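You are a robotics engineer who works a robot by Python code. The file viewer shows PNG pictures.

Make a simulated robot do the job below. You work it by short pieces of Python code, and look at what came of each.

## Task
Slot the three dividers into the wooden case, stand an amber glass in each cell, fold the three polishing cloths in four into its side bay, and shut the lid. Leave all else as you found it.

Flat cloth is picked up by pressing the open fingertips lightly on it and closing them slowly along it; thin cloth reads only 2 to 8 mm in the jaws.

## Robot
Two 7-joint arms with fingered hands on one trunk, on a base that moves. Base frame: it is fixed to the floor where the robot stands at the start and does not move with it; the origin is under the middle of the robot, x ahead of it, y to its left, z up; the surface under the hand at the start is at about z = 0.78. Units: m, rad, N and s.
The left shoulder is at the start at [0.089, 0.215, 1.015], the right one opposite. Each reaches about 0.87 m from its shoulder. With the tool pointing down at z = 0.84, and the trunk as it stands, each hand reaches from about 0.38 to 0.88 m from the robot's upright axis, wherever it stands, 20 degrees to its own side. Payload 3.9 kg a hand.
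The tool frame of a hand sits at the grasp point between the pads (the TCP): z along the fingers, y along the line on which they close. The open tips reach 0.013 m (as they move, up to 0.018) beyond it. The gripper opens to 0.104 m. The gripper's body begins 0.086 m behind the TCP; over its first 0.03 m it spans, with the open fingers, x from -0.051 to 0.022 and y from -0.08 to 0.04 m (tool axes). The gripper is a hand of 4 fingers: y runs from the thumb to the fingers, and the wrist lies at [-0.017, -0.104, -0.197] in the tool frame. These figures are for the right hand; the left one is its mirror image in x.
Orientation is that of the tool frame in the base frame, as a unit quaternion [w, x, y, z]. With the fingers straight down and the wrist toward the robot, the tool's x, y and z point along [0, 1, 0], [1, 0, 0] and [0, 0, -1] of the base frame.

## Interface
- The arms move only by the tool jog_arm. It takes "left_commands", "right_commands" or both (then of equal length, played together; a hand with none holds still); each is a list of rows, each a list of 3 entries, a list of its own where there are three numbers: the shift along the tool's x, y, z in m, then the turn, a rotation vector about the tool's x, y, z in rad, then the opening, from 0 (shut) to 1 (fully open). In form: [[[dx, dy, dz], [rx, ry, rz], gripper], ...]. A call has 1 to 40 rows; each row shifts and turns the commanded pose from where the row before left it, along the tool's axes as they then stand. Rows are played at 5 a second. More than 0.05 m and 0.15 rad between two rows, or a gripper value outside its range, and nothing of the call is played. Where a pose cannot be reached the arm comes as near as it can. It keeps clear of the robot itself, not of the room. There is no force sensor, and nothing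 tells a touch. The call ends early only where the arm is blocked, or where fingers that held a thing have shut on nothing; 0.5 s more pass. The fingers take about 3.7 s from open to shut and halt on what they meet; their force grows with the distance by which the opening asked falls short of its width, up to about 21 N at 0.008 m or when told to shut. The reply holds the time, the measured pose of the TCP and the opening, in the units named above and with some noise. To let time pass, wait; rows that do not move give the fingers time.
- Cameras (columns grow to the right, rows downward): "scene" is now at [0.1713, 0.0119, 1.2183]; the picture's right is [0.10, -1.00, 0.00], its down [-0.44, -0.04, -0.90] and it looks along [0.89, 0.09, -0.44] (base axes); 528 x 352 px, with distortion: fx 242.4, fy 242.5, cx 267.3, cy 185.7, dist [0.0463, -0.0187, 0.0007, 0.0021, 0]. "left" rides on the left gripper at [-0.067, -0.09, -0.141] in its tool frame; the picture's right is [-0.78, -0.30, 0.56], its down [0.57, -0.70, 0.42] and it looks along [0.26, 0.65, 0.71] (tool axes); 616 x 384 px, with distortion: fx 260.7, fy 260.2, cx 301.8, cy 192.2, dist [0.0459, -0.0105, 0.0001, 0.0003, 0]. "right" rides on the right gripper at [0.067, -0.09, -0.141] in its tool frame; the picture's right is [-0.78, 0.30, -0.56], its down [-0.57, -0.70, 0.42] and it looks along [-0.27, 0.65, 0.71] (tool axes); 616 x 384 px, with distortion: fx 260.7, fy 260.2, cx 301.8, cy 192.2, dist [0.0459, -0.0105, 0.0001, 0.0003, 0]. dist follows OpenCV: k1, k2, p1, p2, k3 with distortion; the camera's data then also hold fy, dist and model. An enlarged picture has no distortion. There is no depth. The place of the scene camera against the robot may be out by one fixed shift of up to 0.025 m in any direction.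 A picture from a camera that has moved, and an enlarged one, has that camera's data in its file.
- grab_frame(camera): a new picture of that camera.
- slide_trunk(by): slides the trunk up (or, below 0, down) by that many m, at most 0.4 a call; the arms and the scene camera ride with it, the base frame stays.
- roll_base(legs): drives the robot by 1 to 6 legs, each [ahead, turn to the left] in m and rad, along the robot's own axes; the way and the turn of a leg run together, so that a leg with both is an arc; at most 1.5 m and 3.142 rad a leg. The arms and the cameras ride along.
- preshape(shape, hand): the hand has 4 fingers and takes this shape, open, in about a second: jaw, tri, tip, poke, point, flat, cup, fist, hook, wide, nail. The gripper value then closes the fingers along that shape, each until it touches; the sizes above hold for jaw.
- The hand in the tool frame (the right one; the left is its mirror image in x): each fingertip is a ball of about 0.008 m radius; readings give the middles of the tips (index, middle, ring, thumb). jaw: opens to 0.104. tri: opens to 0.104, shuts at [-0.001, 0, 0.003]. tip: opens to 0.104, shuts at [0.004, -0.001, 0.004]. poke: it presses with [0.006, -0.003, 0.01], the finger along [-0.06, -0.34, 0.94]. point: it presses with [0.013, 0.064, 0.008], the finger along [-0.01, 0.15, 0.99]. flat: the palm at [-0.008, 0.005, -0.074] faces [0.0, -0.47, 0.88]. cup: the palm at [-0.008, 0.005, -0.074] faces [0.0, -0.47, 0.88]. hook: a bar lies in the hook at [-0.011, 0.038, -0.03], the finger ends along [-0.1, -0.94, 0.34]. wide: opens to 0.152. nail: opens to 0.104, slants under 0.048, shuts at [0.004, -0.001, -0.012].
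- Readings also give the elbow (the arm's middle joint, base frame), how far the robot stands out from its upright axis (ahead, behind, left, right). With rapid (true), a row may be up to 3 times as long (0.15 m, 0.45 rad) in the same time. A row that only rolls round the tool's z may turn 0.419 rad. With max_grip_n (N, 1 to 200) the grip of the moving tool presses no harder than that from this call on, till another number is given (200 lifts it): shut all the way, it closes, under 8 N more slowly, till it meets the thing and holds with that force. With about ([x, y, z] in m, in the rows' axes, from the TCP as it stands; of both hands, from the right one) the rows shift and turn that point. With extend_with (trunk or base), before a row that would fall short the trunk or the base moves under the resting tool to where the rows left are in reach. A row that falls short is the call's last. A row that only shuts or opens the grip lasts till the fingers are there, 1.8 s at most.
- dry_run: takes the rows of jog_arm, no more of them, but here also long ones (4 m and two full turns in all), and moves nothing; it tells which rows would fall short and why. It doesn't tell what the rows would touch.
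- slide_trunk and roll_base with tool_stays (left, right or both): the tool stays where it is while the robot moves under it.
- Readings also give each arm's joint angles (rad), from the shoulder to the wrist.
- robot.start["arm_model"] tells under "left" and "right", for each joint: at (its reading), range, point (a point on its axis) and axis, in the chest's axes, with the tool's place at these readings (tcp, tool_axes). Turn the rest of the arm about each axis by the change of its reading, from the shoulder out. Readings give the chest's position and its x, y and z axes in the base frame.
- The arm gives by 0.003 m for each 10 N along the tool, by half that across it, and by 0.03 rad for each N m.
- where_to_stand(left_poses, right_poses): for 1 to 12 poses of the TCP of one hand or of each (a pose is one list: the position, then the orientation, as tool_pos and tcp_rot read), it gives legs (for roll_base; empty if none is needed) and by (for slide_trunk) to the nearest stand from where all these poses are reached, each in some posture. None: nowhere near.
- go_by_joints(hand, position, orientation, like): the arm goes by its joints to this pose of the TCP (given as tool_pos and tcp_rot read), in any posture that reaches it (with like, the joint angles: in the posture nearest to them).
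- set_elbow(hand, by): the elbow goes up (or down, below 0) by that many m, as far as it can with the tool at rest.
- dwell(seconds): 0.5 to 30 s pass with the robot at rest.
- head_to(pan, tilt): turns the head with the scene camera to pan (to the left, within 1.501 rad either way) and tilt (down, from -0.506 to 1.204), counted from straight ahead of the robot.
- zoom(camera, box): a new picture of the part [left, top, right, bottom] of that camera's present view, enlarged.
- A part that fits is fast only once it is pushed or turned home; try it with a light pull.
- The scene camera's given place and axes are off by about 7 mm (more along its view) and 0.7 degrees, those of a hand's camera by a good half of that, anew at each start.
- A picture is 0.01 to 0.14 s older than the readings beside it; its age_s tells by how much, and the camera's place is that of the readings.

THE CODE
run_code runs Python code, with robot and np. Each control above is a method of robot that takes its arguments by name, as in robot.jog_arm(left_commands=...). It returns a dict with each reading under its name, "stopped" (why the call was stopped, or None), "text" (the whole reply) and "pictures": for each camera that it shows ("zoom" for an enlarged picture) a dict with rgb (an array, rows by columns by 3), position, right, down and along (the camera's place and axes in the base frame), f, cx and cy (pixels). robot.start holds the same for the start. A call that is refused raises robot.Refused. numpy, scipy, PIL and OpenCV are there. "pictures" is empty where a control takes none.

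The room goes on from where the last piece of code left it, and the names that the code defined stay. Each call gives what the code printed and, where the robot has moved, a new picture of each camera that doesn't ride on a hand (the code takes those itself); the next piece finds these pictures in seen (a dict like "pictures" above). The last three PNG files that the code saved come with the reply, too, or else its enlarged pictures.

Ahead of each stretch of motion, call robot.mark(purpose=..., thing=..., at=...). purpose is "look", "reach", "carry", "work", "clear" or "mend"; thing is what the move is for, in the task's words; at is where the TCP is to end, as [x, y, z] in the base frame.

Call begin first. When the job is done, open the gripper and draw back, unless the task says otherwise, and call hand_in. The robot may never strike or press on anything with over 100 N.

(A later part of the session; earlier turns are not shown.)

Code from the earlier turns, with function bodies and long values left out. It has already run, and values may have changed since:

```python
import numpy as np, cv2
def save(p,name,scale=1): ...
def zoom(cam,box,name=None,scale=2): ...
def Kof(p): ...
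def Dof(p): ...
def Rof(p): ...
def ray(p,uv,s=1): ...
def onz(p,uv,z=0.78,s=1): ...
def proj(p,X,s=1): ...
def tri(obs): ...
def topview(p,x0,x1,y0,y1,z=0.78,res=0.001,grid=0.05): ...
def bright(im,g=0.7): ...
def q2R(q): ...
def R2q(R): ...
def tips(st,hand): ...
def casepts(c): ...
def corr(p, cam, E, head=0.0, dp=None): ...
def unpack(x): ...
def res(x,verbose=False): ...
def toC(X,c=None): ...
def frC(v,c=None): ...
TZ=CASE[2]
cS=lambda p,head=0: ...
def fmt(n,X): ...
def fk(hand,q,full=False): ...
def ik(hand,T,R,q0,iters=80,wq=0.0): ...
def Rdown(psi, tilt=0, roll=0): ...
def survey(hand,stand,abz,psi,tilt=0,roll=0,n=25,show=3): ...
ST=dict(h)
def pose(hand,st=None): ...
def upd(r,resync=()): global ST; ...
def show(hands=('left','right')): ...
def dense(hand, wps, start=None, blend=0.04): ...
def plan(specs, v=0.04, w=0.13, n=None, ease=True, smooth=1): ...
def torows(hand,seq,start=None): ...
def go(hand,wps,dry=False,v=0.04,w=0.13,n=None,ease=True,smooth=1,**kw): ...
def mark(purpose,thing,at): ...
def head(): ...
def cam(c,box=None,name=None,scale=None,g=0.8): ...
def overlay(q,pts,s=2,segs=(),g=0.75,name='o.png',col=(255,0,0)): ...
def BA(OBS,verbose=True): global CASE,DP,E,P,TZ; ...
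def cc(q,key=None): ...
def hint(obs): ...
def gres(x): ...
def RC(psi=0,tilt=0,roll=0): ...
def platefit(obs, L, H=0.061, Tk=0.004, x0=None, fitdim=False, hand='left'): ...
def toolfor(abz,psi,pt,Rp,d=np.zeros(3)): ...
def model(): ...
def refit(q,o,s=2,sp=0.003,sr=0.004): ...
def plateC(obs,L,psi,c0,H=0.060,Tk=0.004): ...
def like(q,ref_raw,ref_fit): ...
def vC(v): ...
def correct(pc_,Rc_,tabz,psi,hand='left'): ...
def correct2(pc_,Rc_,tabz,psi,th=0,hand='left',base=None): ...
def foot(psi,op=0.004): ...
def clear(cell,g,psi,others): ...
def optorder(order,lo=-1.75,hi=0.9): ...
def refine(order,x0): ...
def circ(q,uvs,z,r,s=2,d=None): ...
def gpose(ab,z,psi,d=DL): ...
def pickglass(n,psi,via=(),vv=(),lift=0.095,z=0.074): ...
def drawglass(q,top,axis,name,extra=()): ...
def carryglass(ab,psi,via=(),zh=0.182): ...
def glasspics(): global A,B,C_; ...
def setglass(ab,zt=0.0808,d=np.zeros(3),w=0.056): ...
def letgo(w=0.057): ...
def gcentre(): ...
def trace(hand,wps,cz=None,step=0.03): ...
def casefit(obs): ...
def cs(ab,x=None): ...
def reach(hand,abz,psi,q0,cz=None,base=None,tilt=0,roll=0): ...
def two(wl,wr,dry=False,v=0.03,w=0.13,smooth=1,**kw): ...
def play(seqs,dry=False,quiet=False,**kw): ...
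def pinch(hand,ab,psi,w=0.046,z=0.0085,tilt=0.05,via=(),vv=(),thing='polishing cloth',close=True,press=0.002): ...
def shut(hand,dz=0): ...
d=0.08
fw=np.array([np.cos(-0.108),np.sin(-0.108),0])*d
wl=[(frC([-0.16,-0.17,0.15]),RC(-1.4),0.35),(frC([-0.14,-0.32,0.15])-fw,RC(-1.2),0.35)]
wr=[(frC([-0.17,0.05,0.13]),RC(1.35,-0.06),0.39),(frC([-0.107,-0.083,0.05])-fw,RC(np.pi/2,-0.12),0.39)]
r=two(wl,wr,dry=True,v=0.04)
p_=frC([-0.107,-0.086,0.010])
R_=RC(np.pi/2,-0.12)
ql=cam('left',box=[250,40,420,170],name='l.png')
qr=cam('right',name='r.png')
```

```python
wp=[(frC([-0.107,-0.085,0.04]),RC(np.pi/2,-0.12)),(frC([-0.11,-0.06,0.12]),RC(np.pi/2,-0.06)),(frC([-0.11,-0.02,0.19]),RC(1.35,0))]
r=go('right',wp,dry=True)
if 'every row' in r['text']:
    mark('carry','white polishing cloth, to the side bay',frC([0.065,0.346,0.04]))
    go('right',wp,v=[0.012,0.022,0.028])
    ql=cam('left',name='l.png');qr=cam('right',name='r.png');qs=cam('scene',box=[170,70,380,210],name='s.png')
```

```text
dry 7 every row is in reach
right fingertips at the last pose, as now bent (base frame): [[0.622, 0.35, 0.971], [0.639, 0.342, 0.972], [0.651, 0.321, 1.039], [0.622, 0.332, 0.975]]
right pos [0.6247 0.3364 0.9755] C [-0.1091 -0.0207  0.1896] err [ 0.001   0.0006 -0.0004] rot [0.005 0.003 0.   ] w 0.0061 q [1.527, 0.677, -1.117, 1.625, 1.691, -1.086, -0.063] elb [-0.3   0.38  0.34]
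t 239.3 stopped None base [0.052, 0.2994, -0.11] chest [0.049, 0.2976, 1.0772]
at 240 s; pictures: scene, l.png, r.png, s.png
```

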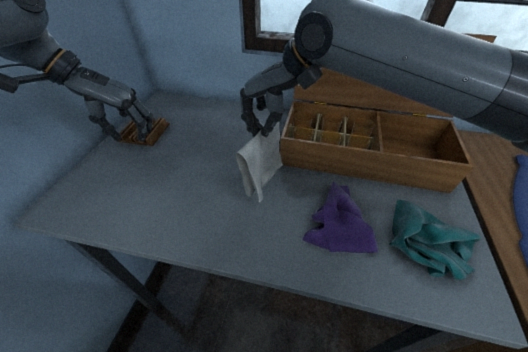

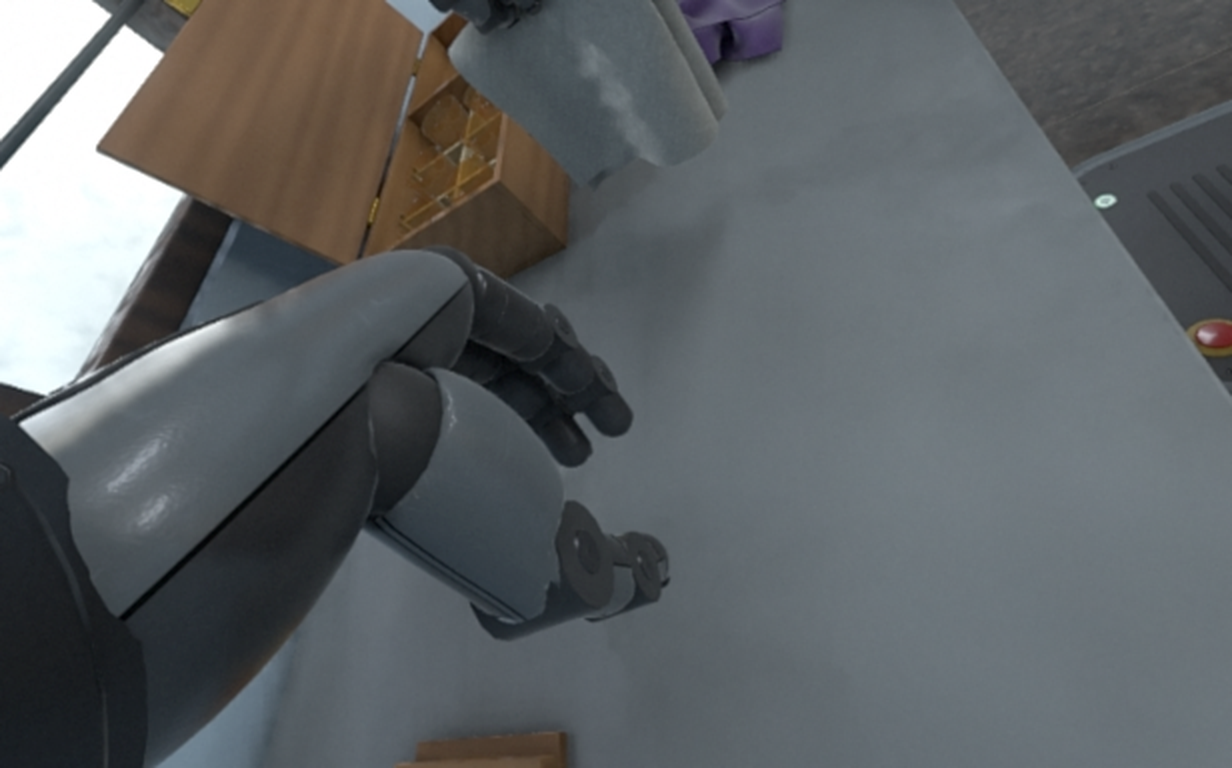

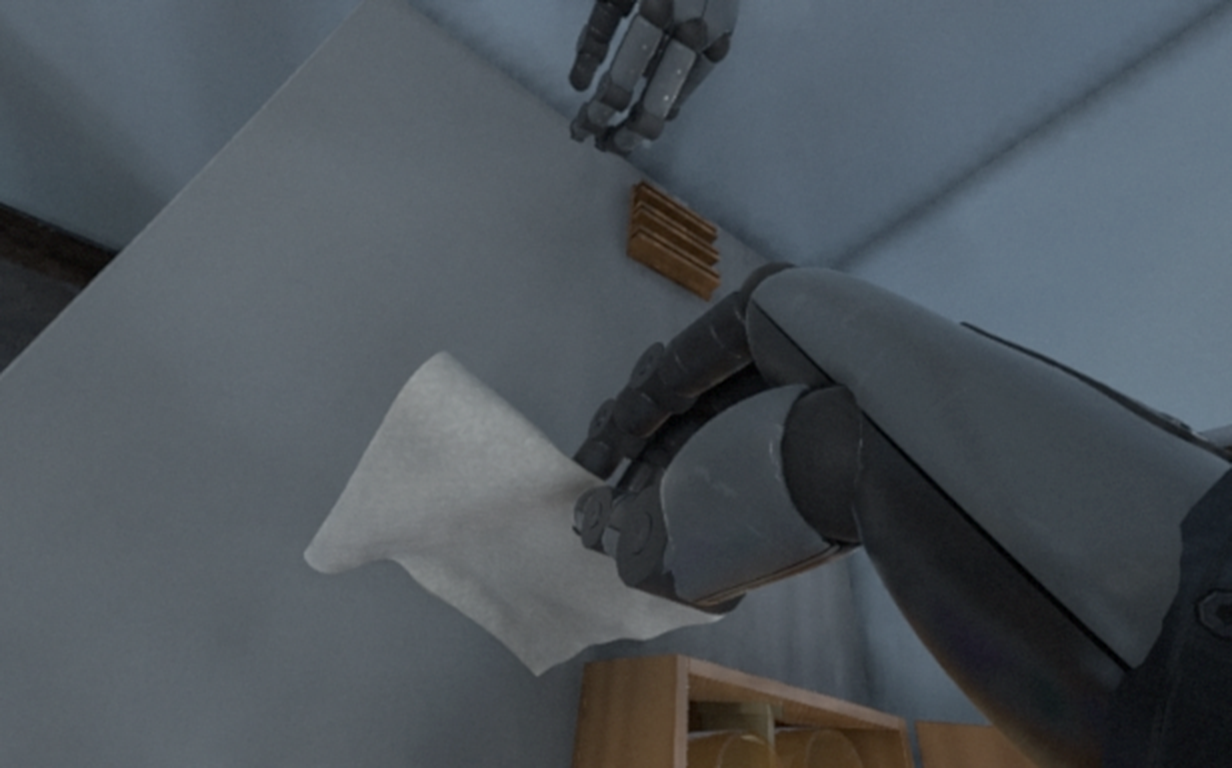

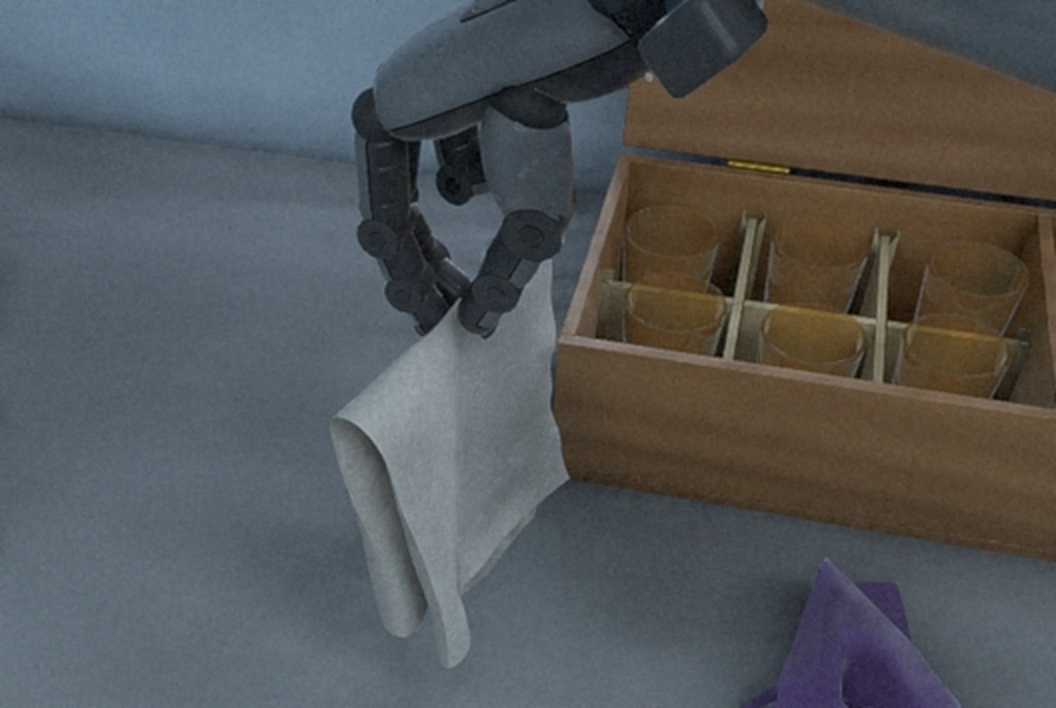

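```python
print(cs((0.0076,0.254)),cs((0.0076,0.439)),cs((0.185,0.254)),cs((0.185,0.439)))
bb=0.3465
wp=[(frC([-0.10,0.16,0.215]),RC(0.6,0.05)),(frC([-0.065,0.31,0.21]),RC(0.08,0.1)),(frC([-0.03,bb,0.2]),RC(0,0.12)),(frC([0.03,bb,0.18]),RC(0,0.18)),(frC([0.065,bb,0.16]),RC(0,0.22))]
trace('right',wp)
r=go('right',wp,dry=True)
if 'every row' in r['text']:
    mark('carry','white polishing cloth, to the side bay',frC([0.15,bb,0.04]))
    go('right',wp,v=[0.03,0.03,0.02,0.016,0.014],w=0.12)
    qr=cam('right',name='r.png');qs=cam('scene',box=[320,40,500,200],name='s.png')
```

```text
[0.0093 0.2535] [0.0076 0.4384] [0.1867 0.2551] [0.185  0.4401]
err 0.0001 minb 0.073 margin 0.34 [ 1.26  1.26 -1.25  1.69  0.92 -0.88  1.03] elb [-0.39  0.53  0.32] wr [-0.08  0.36  0.33]
dry 16 every row is in reach
right fingertips at the last pose, as now bent (base frame): [[0.759, -0.046, 0.945], [0.755, -0.064, 0.944], [0.723, -0.079, 1.007], [0.741, -0.05, 0.944]]
right pos [ 0.7461 -0.0514  0.9452] C [0.0662 0.3459 0.1593] err [ 0.0013  0.0005 -0.0007] rot [0.001 0.001 0.003] w 0.0034 q [1.271, 1.257, -1.26, 1.689, 0.922, -0.88, 1.031] elb [-0.39  0.53  0.32]
t 245.0 stopped None base [0.052, 0.2994, -0.11] chest [0.0491, 0.2974, 1.0768]
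at 245 s; pictures: scene, r.png, s.png
```

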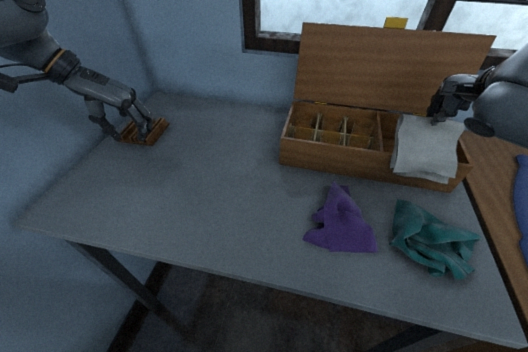

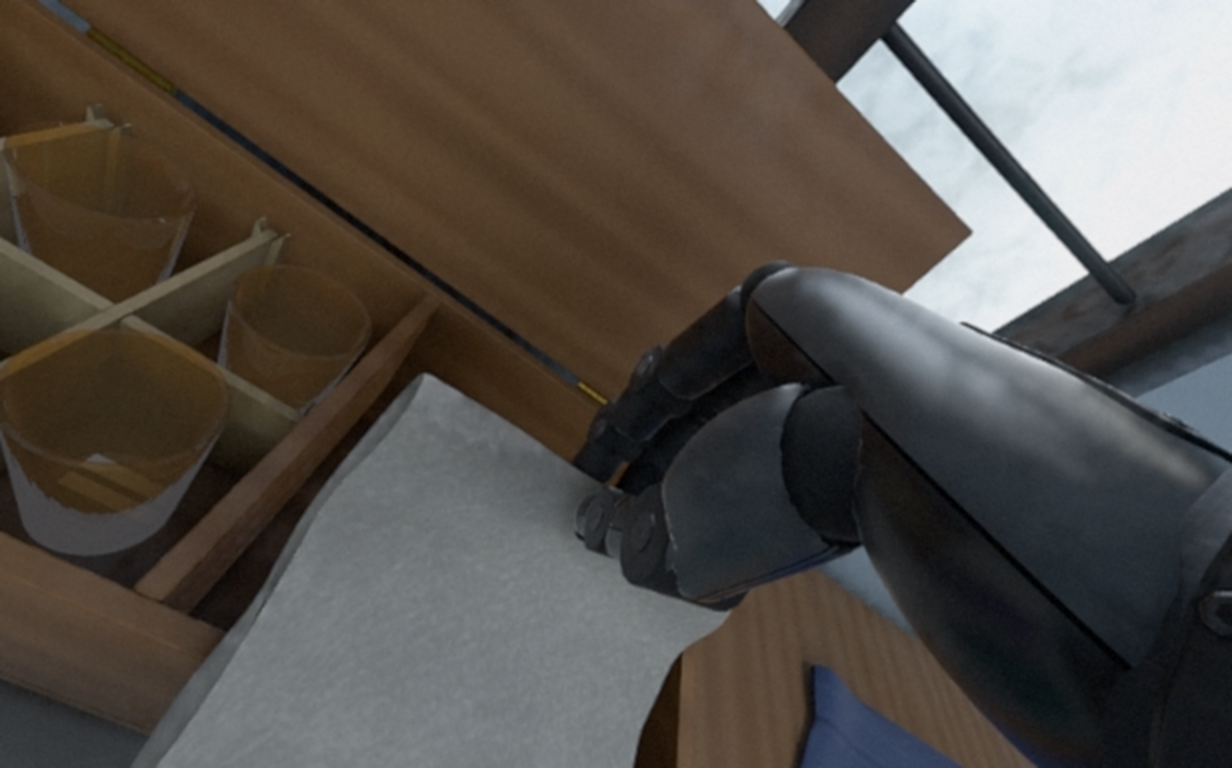

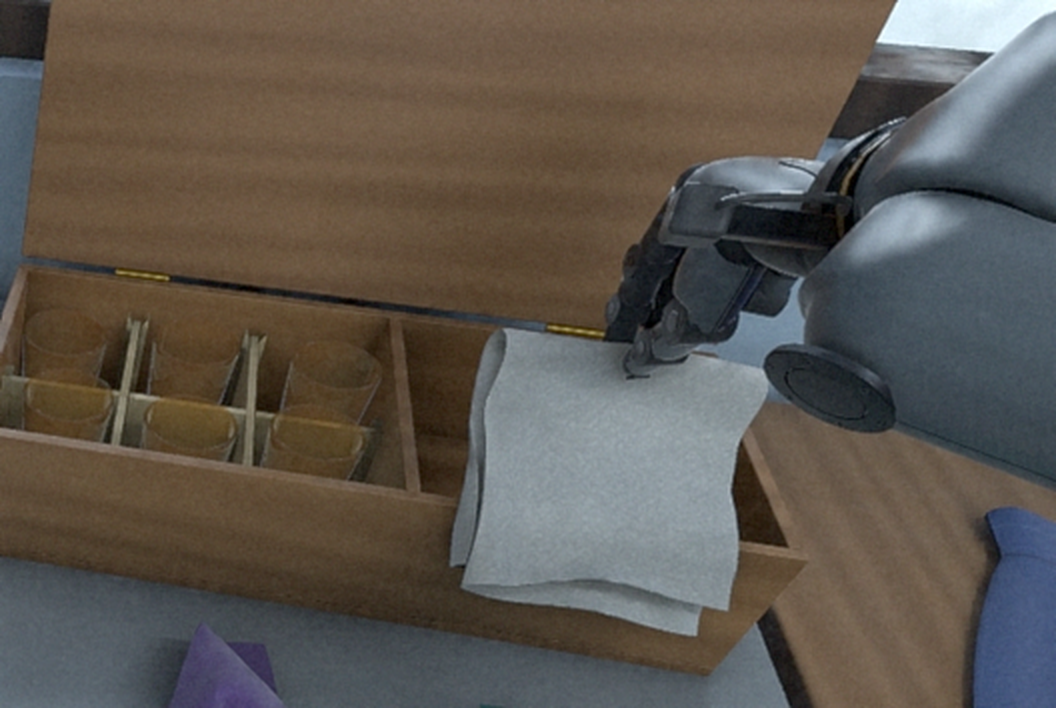

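```python
wp=[(frC([0.11,bb,0.128]),RC(0,0.25)),(frC([0.14,bb,0.09]),),(frC([0.149,bb,0.06]),),(frC([0.149,bb,0.038]),)]
r=go('right',wp,dry=True)
if 'every row' in r['text']:
    go('right',wp,v=[0.016,0.016,0.012,0.01])
    qr=cam('right',name='r.png');qs=cam('scene',box=[350,60,500,200],name='s.png')
```

```text
dry 6 every row is in reach
right fingertips at the last pose, as now bent (base frame): [[0.841, -0.057, 0.822], [0.838, -0.076, 0.822], [0.804, -0.09, 0.884], [0.823, -0.064, 0.821]]
right pos [ 0.8288 -0.064   0.823 ] C [0.1499 0.3466 0.0371] err [ 0.0008 -0.0002 -0.0009] rot [-0.     0.001 -0.001] w 0.0034 q [1.171, 0.878, -1.33, 1.131, 0.792, -0.602, 0.979] elb [-0.33  0.46  0.26]
t 248.4 stopped None base [0.052, 0.2994, -0.11] chest [0.0488, 0.2973, 1.0793]
at 248 s; pictures: scene, r.png, s.png
```

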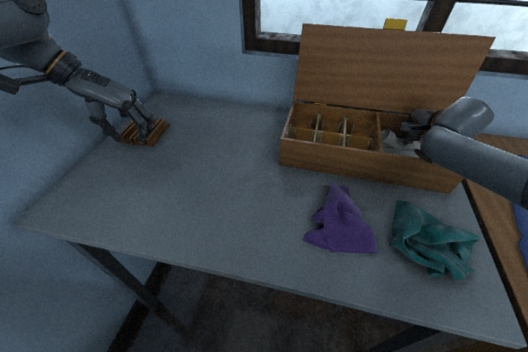

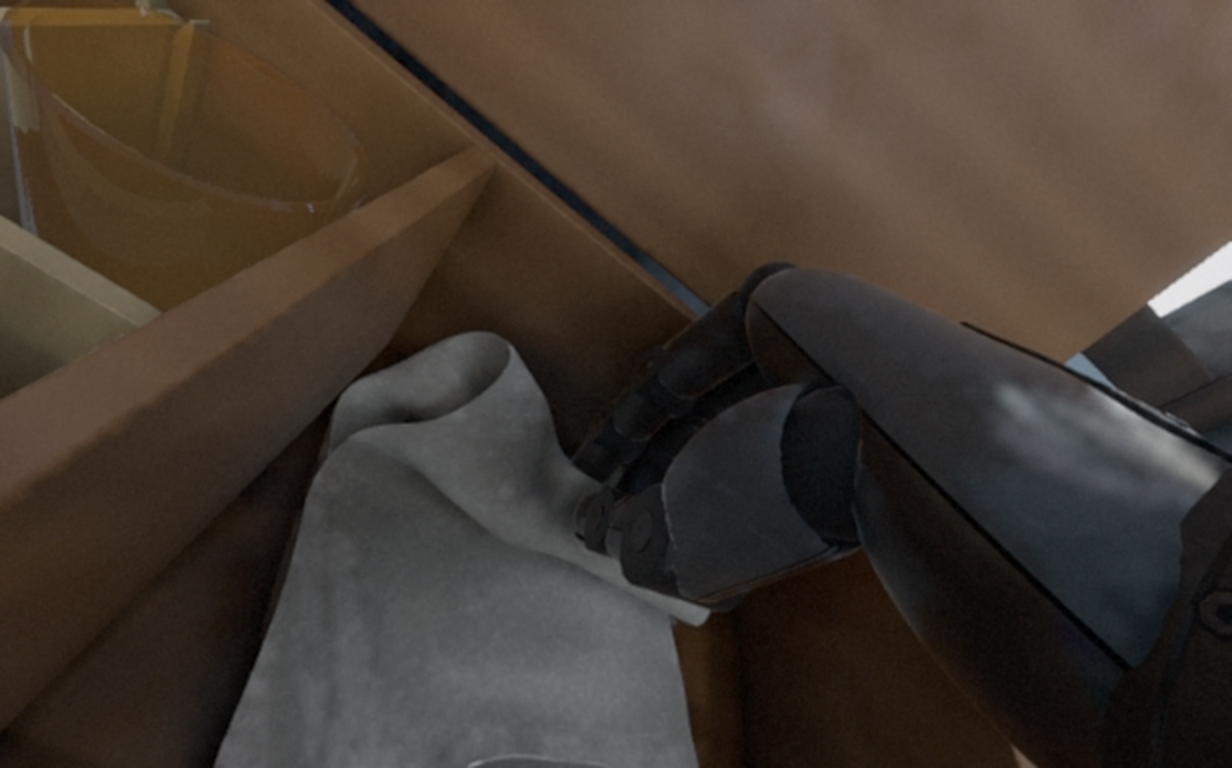

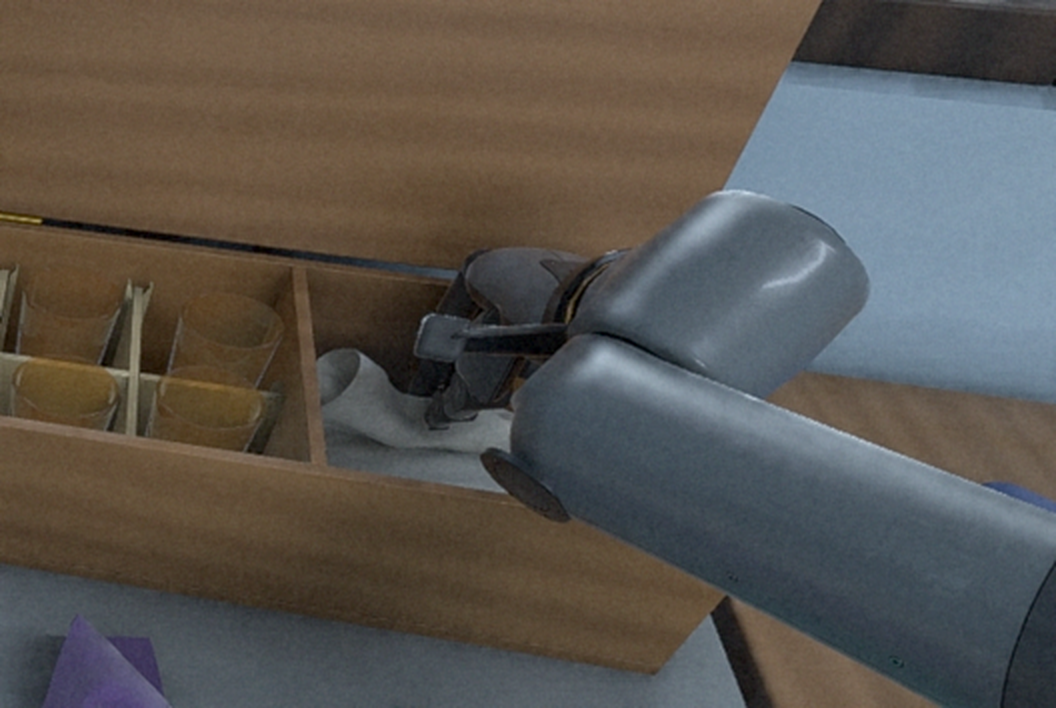

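```python
for nm,uv,h in [('curl',(530,757),0.02),('curl',(530,757),0.035),('left bottom',(218,765),0.014),('left mid',(305,500),0.014),('left far',(335,405),0.014),('right bottom',(695,760),0.014),('right',(672,620),0.014),('crease left top',(485,332),0.045),('wrinkle',(400,455),0.02),('wrinkle2',(560,560),0.015)]:
    print(nm,toC(onz(qr,uv,TZ+h,2)).round(4))
print(toC(tri([(qr,(485,333),2),(qs,(345,349),2)])))
segs=[(frC([a1,b1,z]),frC([a2,b2,z])) for z in (0.007,0.093) for (a1,b1),(a2,b2) in [((0.0093,0.2535),(0.1867,0.2551)),((0.1867,0.2551),(0.185,0.44)),((0.185,0.44),(0.0076,0.4384)),((0.0076,0.4384),(0.0093,0.2535))]]
overlay(qr,[frC([a,b,0.012]) for a in (0.03,0.06,0.09,0.12,0.15) for b in (0.275,0.3465,0.42)],segs=segs,g=0.6)
q2=cam('right',box=[100,280,380,384],name='r2.png',g=0.6)
```

```text
curl [0.0807 0.3493 0.02  ]
curl [0.0752 0.3411 0.035 ]
left bottom [0.061  0.2885 0.014 ]
left mid [0.1136 0.2707 0.014 ]
left far [0.1444 0.2602 0.014 ]
right bottom [0.1012 0.4097 0.014 ]
right [0.141 0.398 0.014]
crease left top [0.1768 0.2829 0.045 ]
wrinkle [0.1362 0.2837 0.02  ]
wrinkle2 [0.1372 0.3465 0.015 ]
Traceback (most recent call last):
  File "code102", line 3, in <module>
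    print(toC(tri([(qr,(485,333),2),(qs,(345,349),2)])))
          ~~~^^^^^^^^^^^^^^^^^^^^^^^^^^^^^^^^^^^^^^^^^^
  File "code8", line 55, in toC
    yaw=c[3];d=np.array(X)-c[:3];return np.stack([d@np.array([np.cos(yaw),np.sin(yaw),0]),d@np.array([np.sin(yaw),-np.cos(yaw),0]),d[...,2]],-1)
               ~~~~~~~~^^^
ValueError: setting an array element with a sequence. The requested array has an inhomogeneous shape after 1 dimensions. The detected shape was (2,) + inhomogeneous part.
at 248 s; pictures: none, as the robot has not moved
```

```python
def T3(*o):
    X,e=tri(list(o));return toC(X).round(4),np.round(e,4)
print(T3((qr,(485,333),2),(qs,(345,349),2)))
segs=[(frC([a1,b1,z]),frC([a2,b2,z])) for z in (0.007,0.093) for (a1,b1),(a2,b2) in [((0.0093,0.2535),(0.1867,0.2551)),((0.1867,0.2551),(0.185,0.44)),((0.185,0.44),(0.0076,0.4384)),((0.0076,0.4384),(0.0093,0.2535))]]
overlay(qr,[frC([a,b,0.012]) for a in (0.03,0.06,0.09,0.12,0.15) for b in (0.275,0.3465,0.42)],segs=segs,g=0.6)
q2=cam('right',box=[100,280,380,384],name='r2.png',g=0.6)
```

```text
(array([0.1442, 0.2813, 0.0703]), array([0.0011, 0.0011]))
at 248 s; pictures: o.png, r2.png
```

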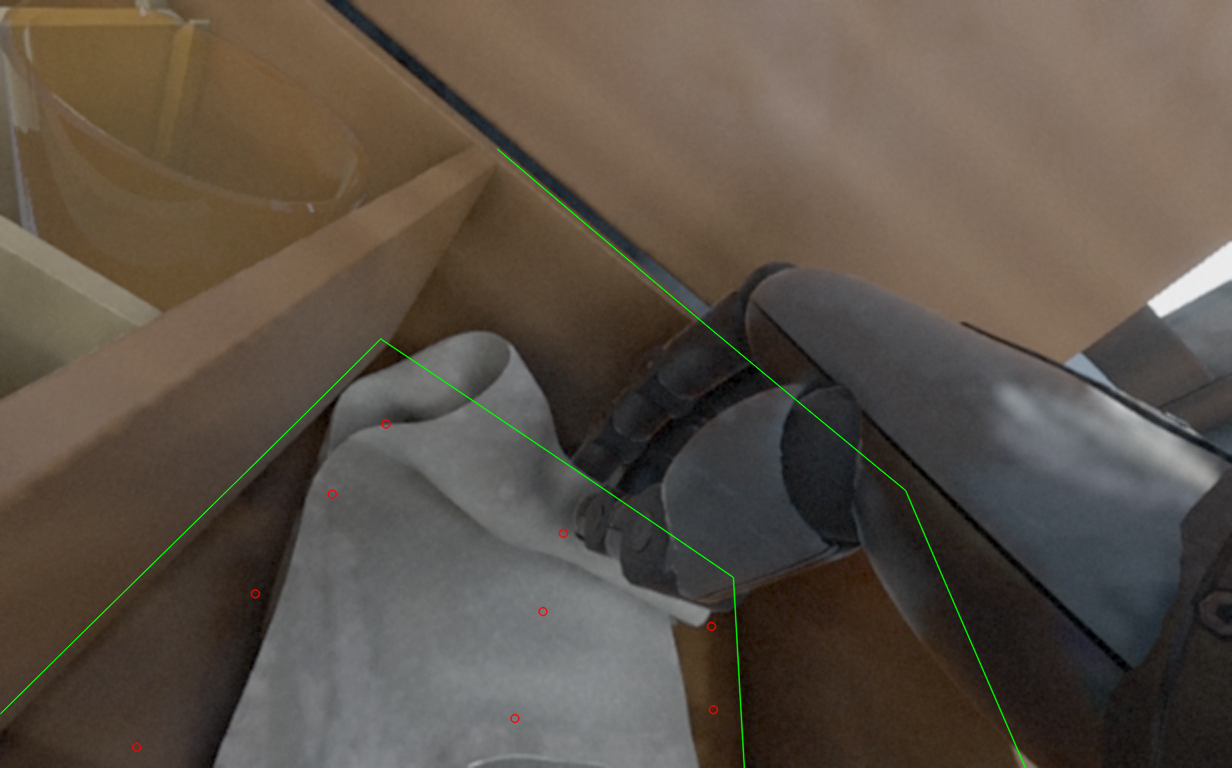

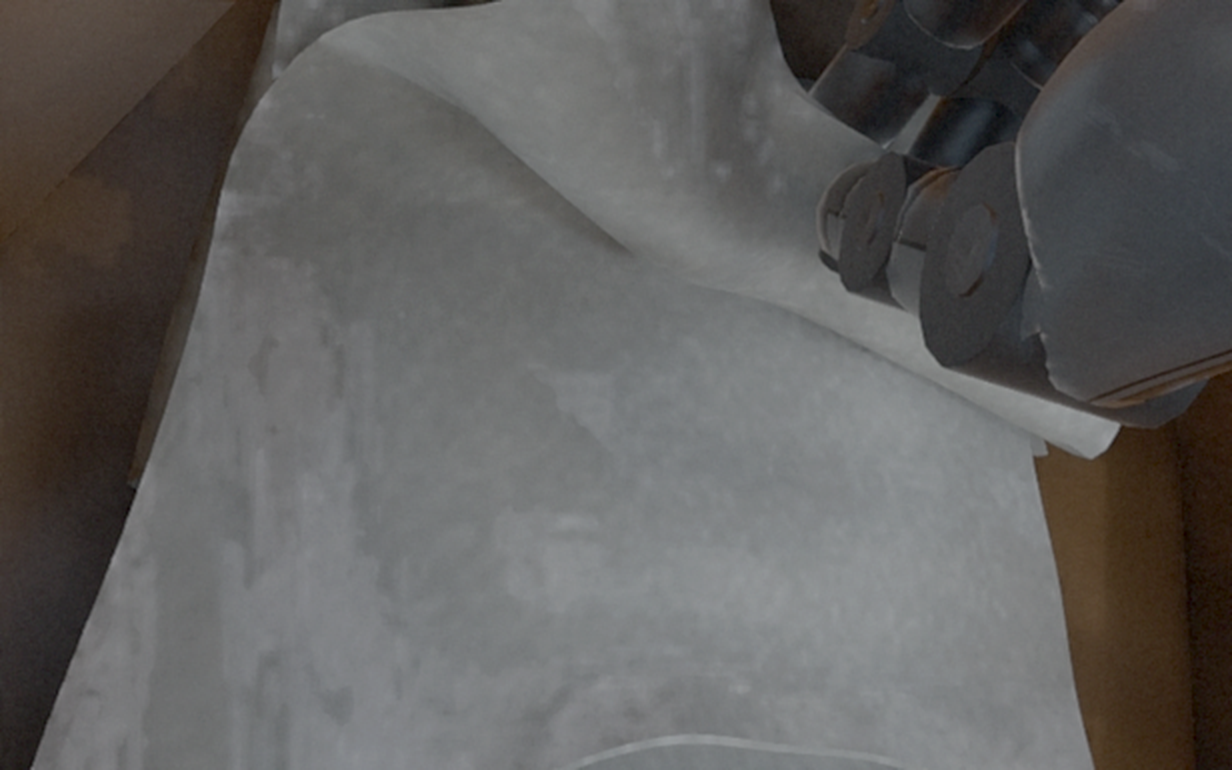

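```python
wp=[(frC([0.135,bb,0.07]),RC(0,0.22)),(frC([0.09,bb,0.145]),RC(0,0.12)),(frC([0.05,bb,0.175]),RC(0,0.05)),(frC([0.018,bb,0.168]),RC(0,0.0))]
r=go('right',wp,dry=True)
if 'every row' in r['text']:
    mark('mend','white polishing cloth: lay it flat in the side bay',frC([0.15,bb,0.034]))
    go('right',wp,v=[0.016,0.02,0.018,0.014])
    qr=cam('right',name='r.png',g=0.65);qs=cam('scene',box=[350,60,500,200],name='s.png')
```

```text
dry 7 every row is in reach
right fingertips at the last pose, as now bent (base frame): [[0.71, -0.038, 0.949], [0.708, -0.057, 0.949], [0.69, -0.074, 1.017], [0.693, -0.045, 0.952]]
right pos [ 0.6996 -0.045   0.9532] C [0.0193 0.3461 0.1673] err [ 0.0013  0.0002 -0.0007] rot [ 0.003 -0.003  0.005] w 0.0034 q [1.344, 1.295, -1.229, 1.735, 1.211, -1.096, 0.888] elb [-0.39  0.54  0.34]
t 251.5 stopped None base [0.052, 0.2994, -0.11] chest [0.0489, 0.297, 1.0754]
at 252 s; pictures: scene, r.png, s.png
```

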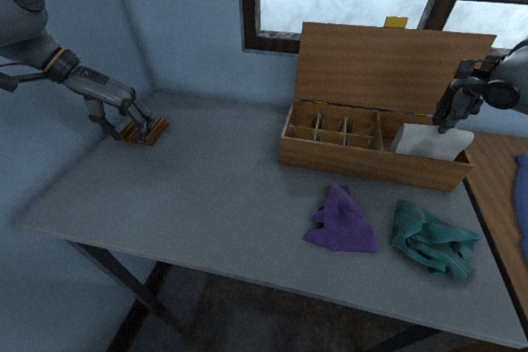

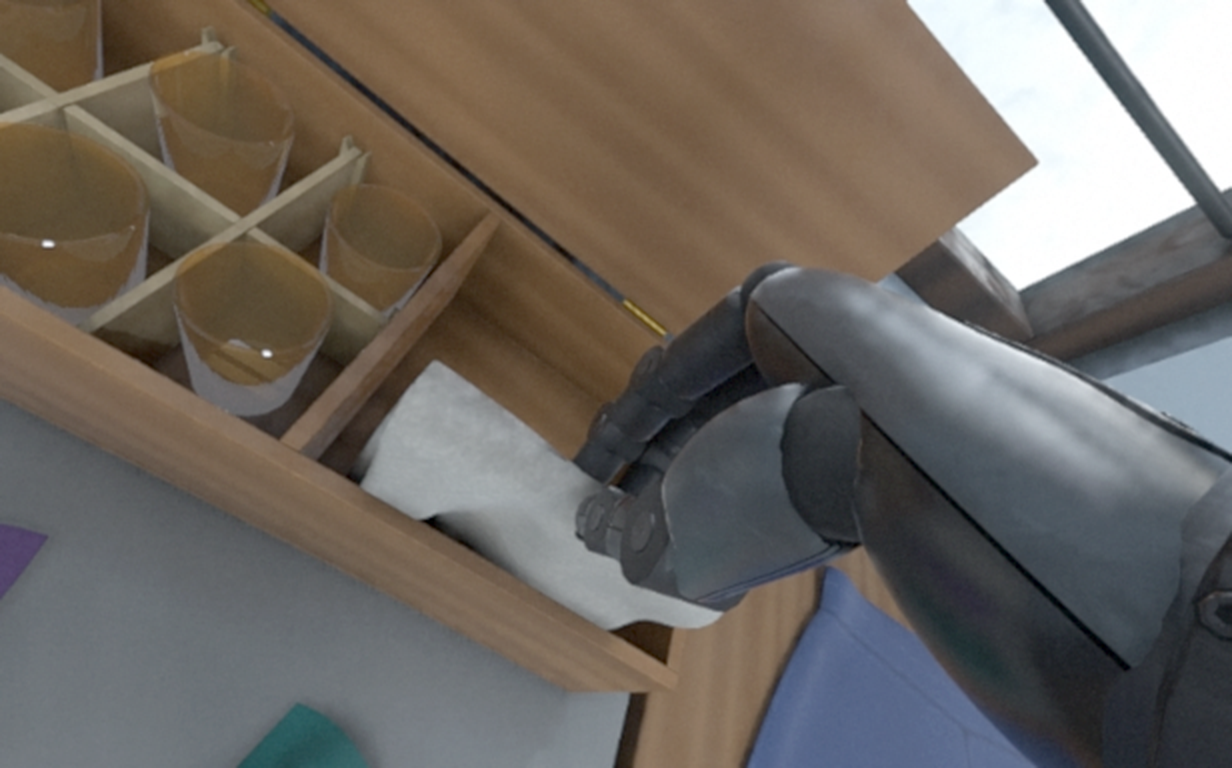

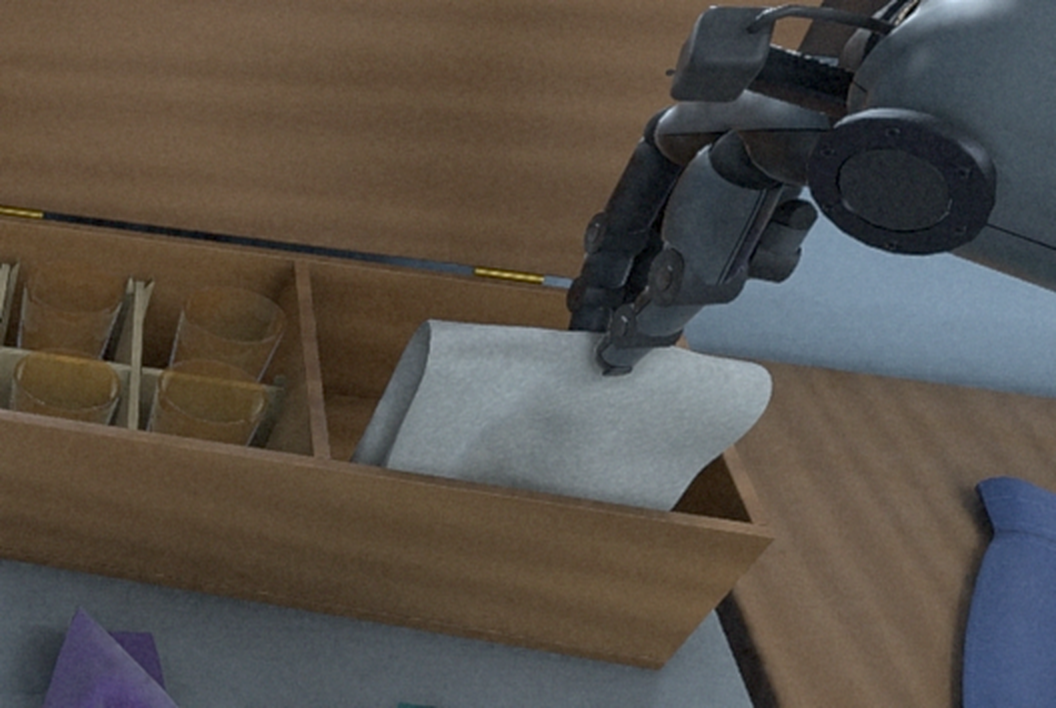

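```python
bb=0.349
wp=[(frC([0.02,bb,0.152]),RC(0,0.02)),(frC([0.036,bb,0.132]),RC(0,0.06)),(frC([0.07,bb,0.108]),RC(0,0.12)),(frC([0.10,bb,0.083]),RC(0,0.18)),(frC([0.132,bb,0.054]),RC(0,0.22)),(frC([0.148,bb,0.038]),RC(0,0.22))]
r=go('right',wp,dry=True)
if 'every row' in r['text']:
    go('right',wp,v=[0.01,0.012,0.016,0.016,0.016,0.012])
    qr=cam('right',name='r.png',g=0.65);qs=cam('scene',box=[350,60,500,200],name='s.png')
```

```text
dry 7 every row is in reach
right fingertips at the last pose, as now bent (base frame): [[0.839, -0.06, 0.821], [0.836, -0.079, 0.821], [0.804, -0.093, 0.884], [0.822, -0.066, 0.821]]
right pos [ 0.8277 -0.0656  0.8231] C [0.149  0.3483 0.0372] err [ 0.0011  0.0006 -0.0008] rot [ 0.004  0.001 -0.002] w 0.003 q [1.204, 0.876, -1.358, 1.119, 0.881, -0.621, 0.927] elb [-0.33  0.46  0.26]
t 255.0 stopped None base [0.052, 0.2994, -0.11] chest [0.049, 0.2974, 1.0774]
at 255 s; pictures: scene, r.png, s.png
```

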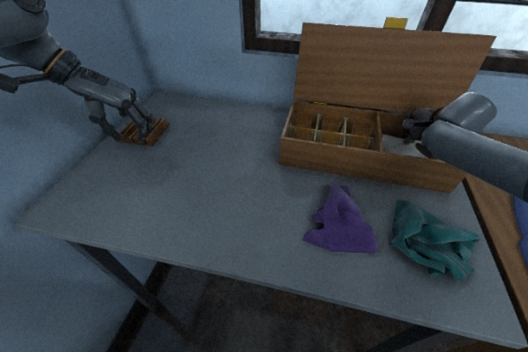

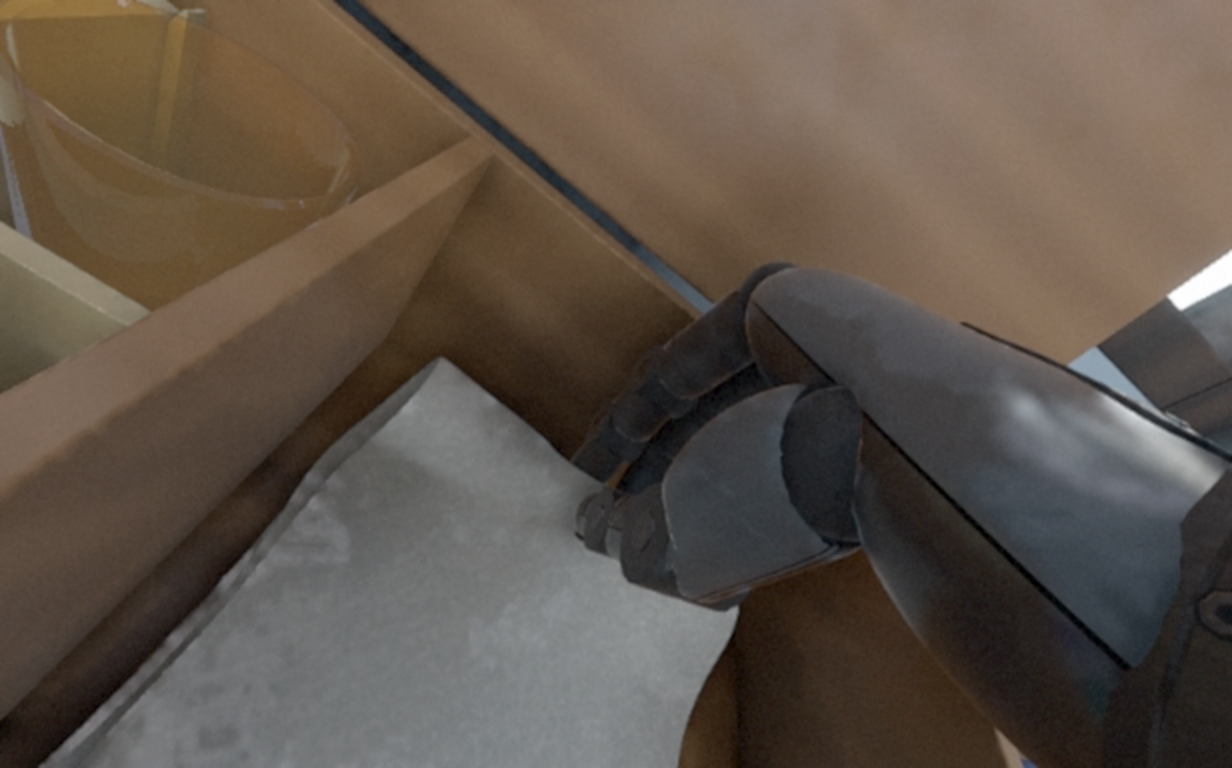

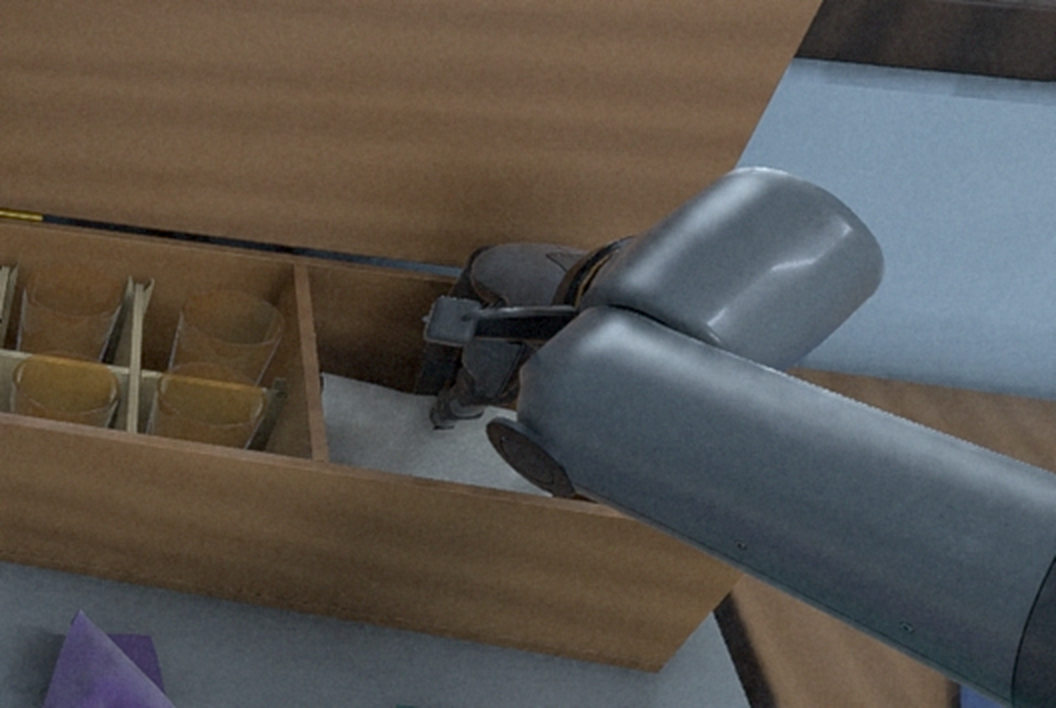

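```python
wp=[(frC([0.146,bb,0.038]),RC(0,0.22),0.1),(frC([0.143,bb,0.04]),RC(0,0.22),0.22),(frC([0.14,bb,0.08]),RC(0,0.18),0.22),(frC([0.115,bb,0.15]),RC(0.1,0.05),0.3),(frC([0.07,bb-0.01,0.19]),RC(0.2,0.0),0.35)]
r=go('right',wp,dry=True)
if 'every row' in r['text']:
    mark('clear','white polishing cloth',wp[-1][0])
    go('right',wp,v=[0.003,0.003,0.02,0.035,0.035],smooth=0)
    qr=cam('right',name='r.png',g=0.65);qs=cam('scene',box=[290,170,490,300],name='s.png')
```

```text
dry 9 every row is in reach
right fingertips at the last pose, as now bent (base frame): [[0.762, -0.036, 0.971], [0.763, -0.055, 0.971], [0.749, -0.075, 1.039], [0.746, -0.046, 0.974]]
right pos [ 0.7515 -0.045   0.9753] C [0.0706 0.3387 0.1894] err [ 0.0007  0.0002 -0.0006] rot [ 0.    -0.006  0.001] w 0.0369 q [1.422, 1.133, -1.222, 1.421, 1.395, -1.044, 0.492] elb [-0.36  0.5   0.35]
t 257.4 stopped None base [0.052, 0.2994, -0.11] chest [0.0491, 0.2973, 1.0782]
at 257 s; pictures: scene, r.png, s.png
```

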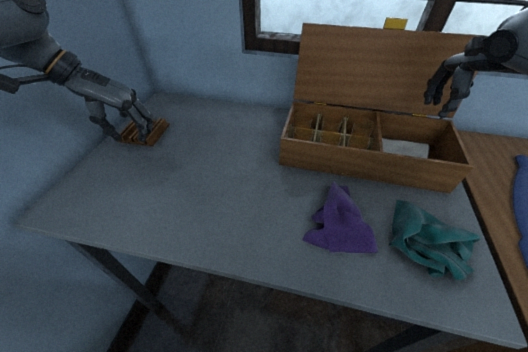

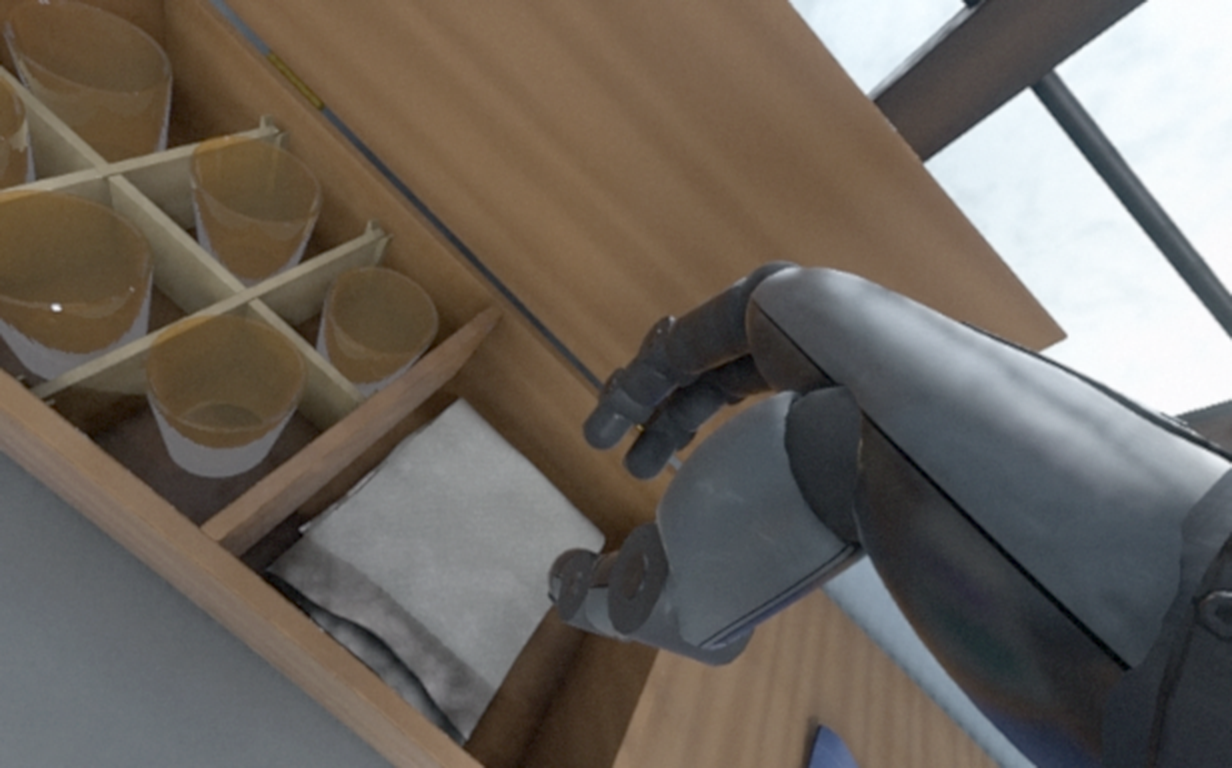

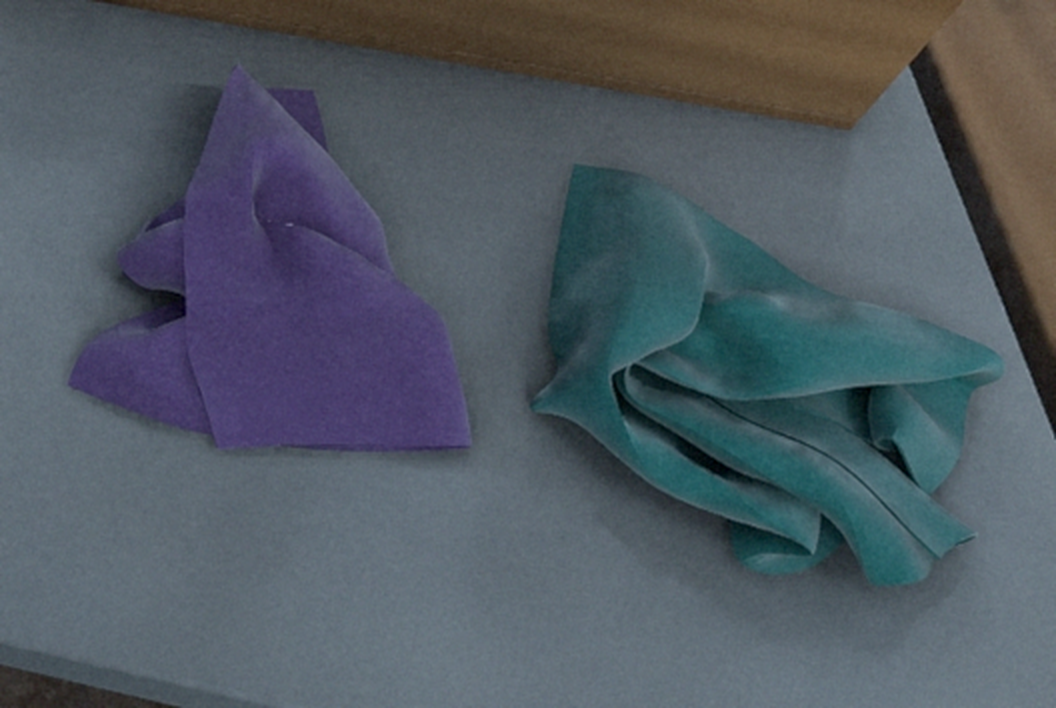

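```python
q1=cam('right',box=[110,180,400,384],name='r.png',g=0.65)
q2=cam('scene',box=[295,178,385,260],name='s.png',g=0.6)
q3=cam('left',box=[280,0,420,70],name='l.png',g=0.6)
for nm,uv,h in [('far left',(462,399),0.018),('far right',(604,537),0.018),('near left',(266,570),0.016),('near right',(466,738),0.016),('lower half end',(301,528),0.01)]:
    print(nm,toC(onz(qr,uv,TZ+h,2)).round(4))
```

```text
far left [0.1686 0.2761 0.018 ]
far right [0.1663 0.4156 0.018 ]
near left [0.0258 0.2715 0.016 ]
near right [0.0247 0.4041 0.016 ]
lower half end [0.0503 0.2675 0.01  ]
at 257 s; pictures: r.png, s.png, l.png
```

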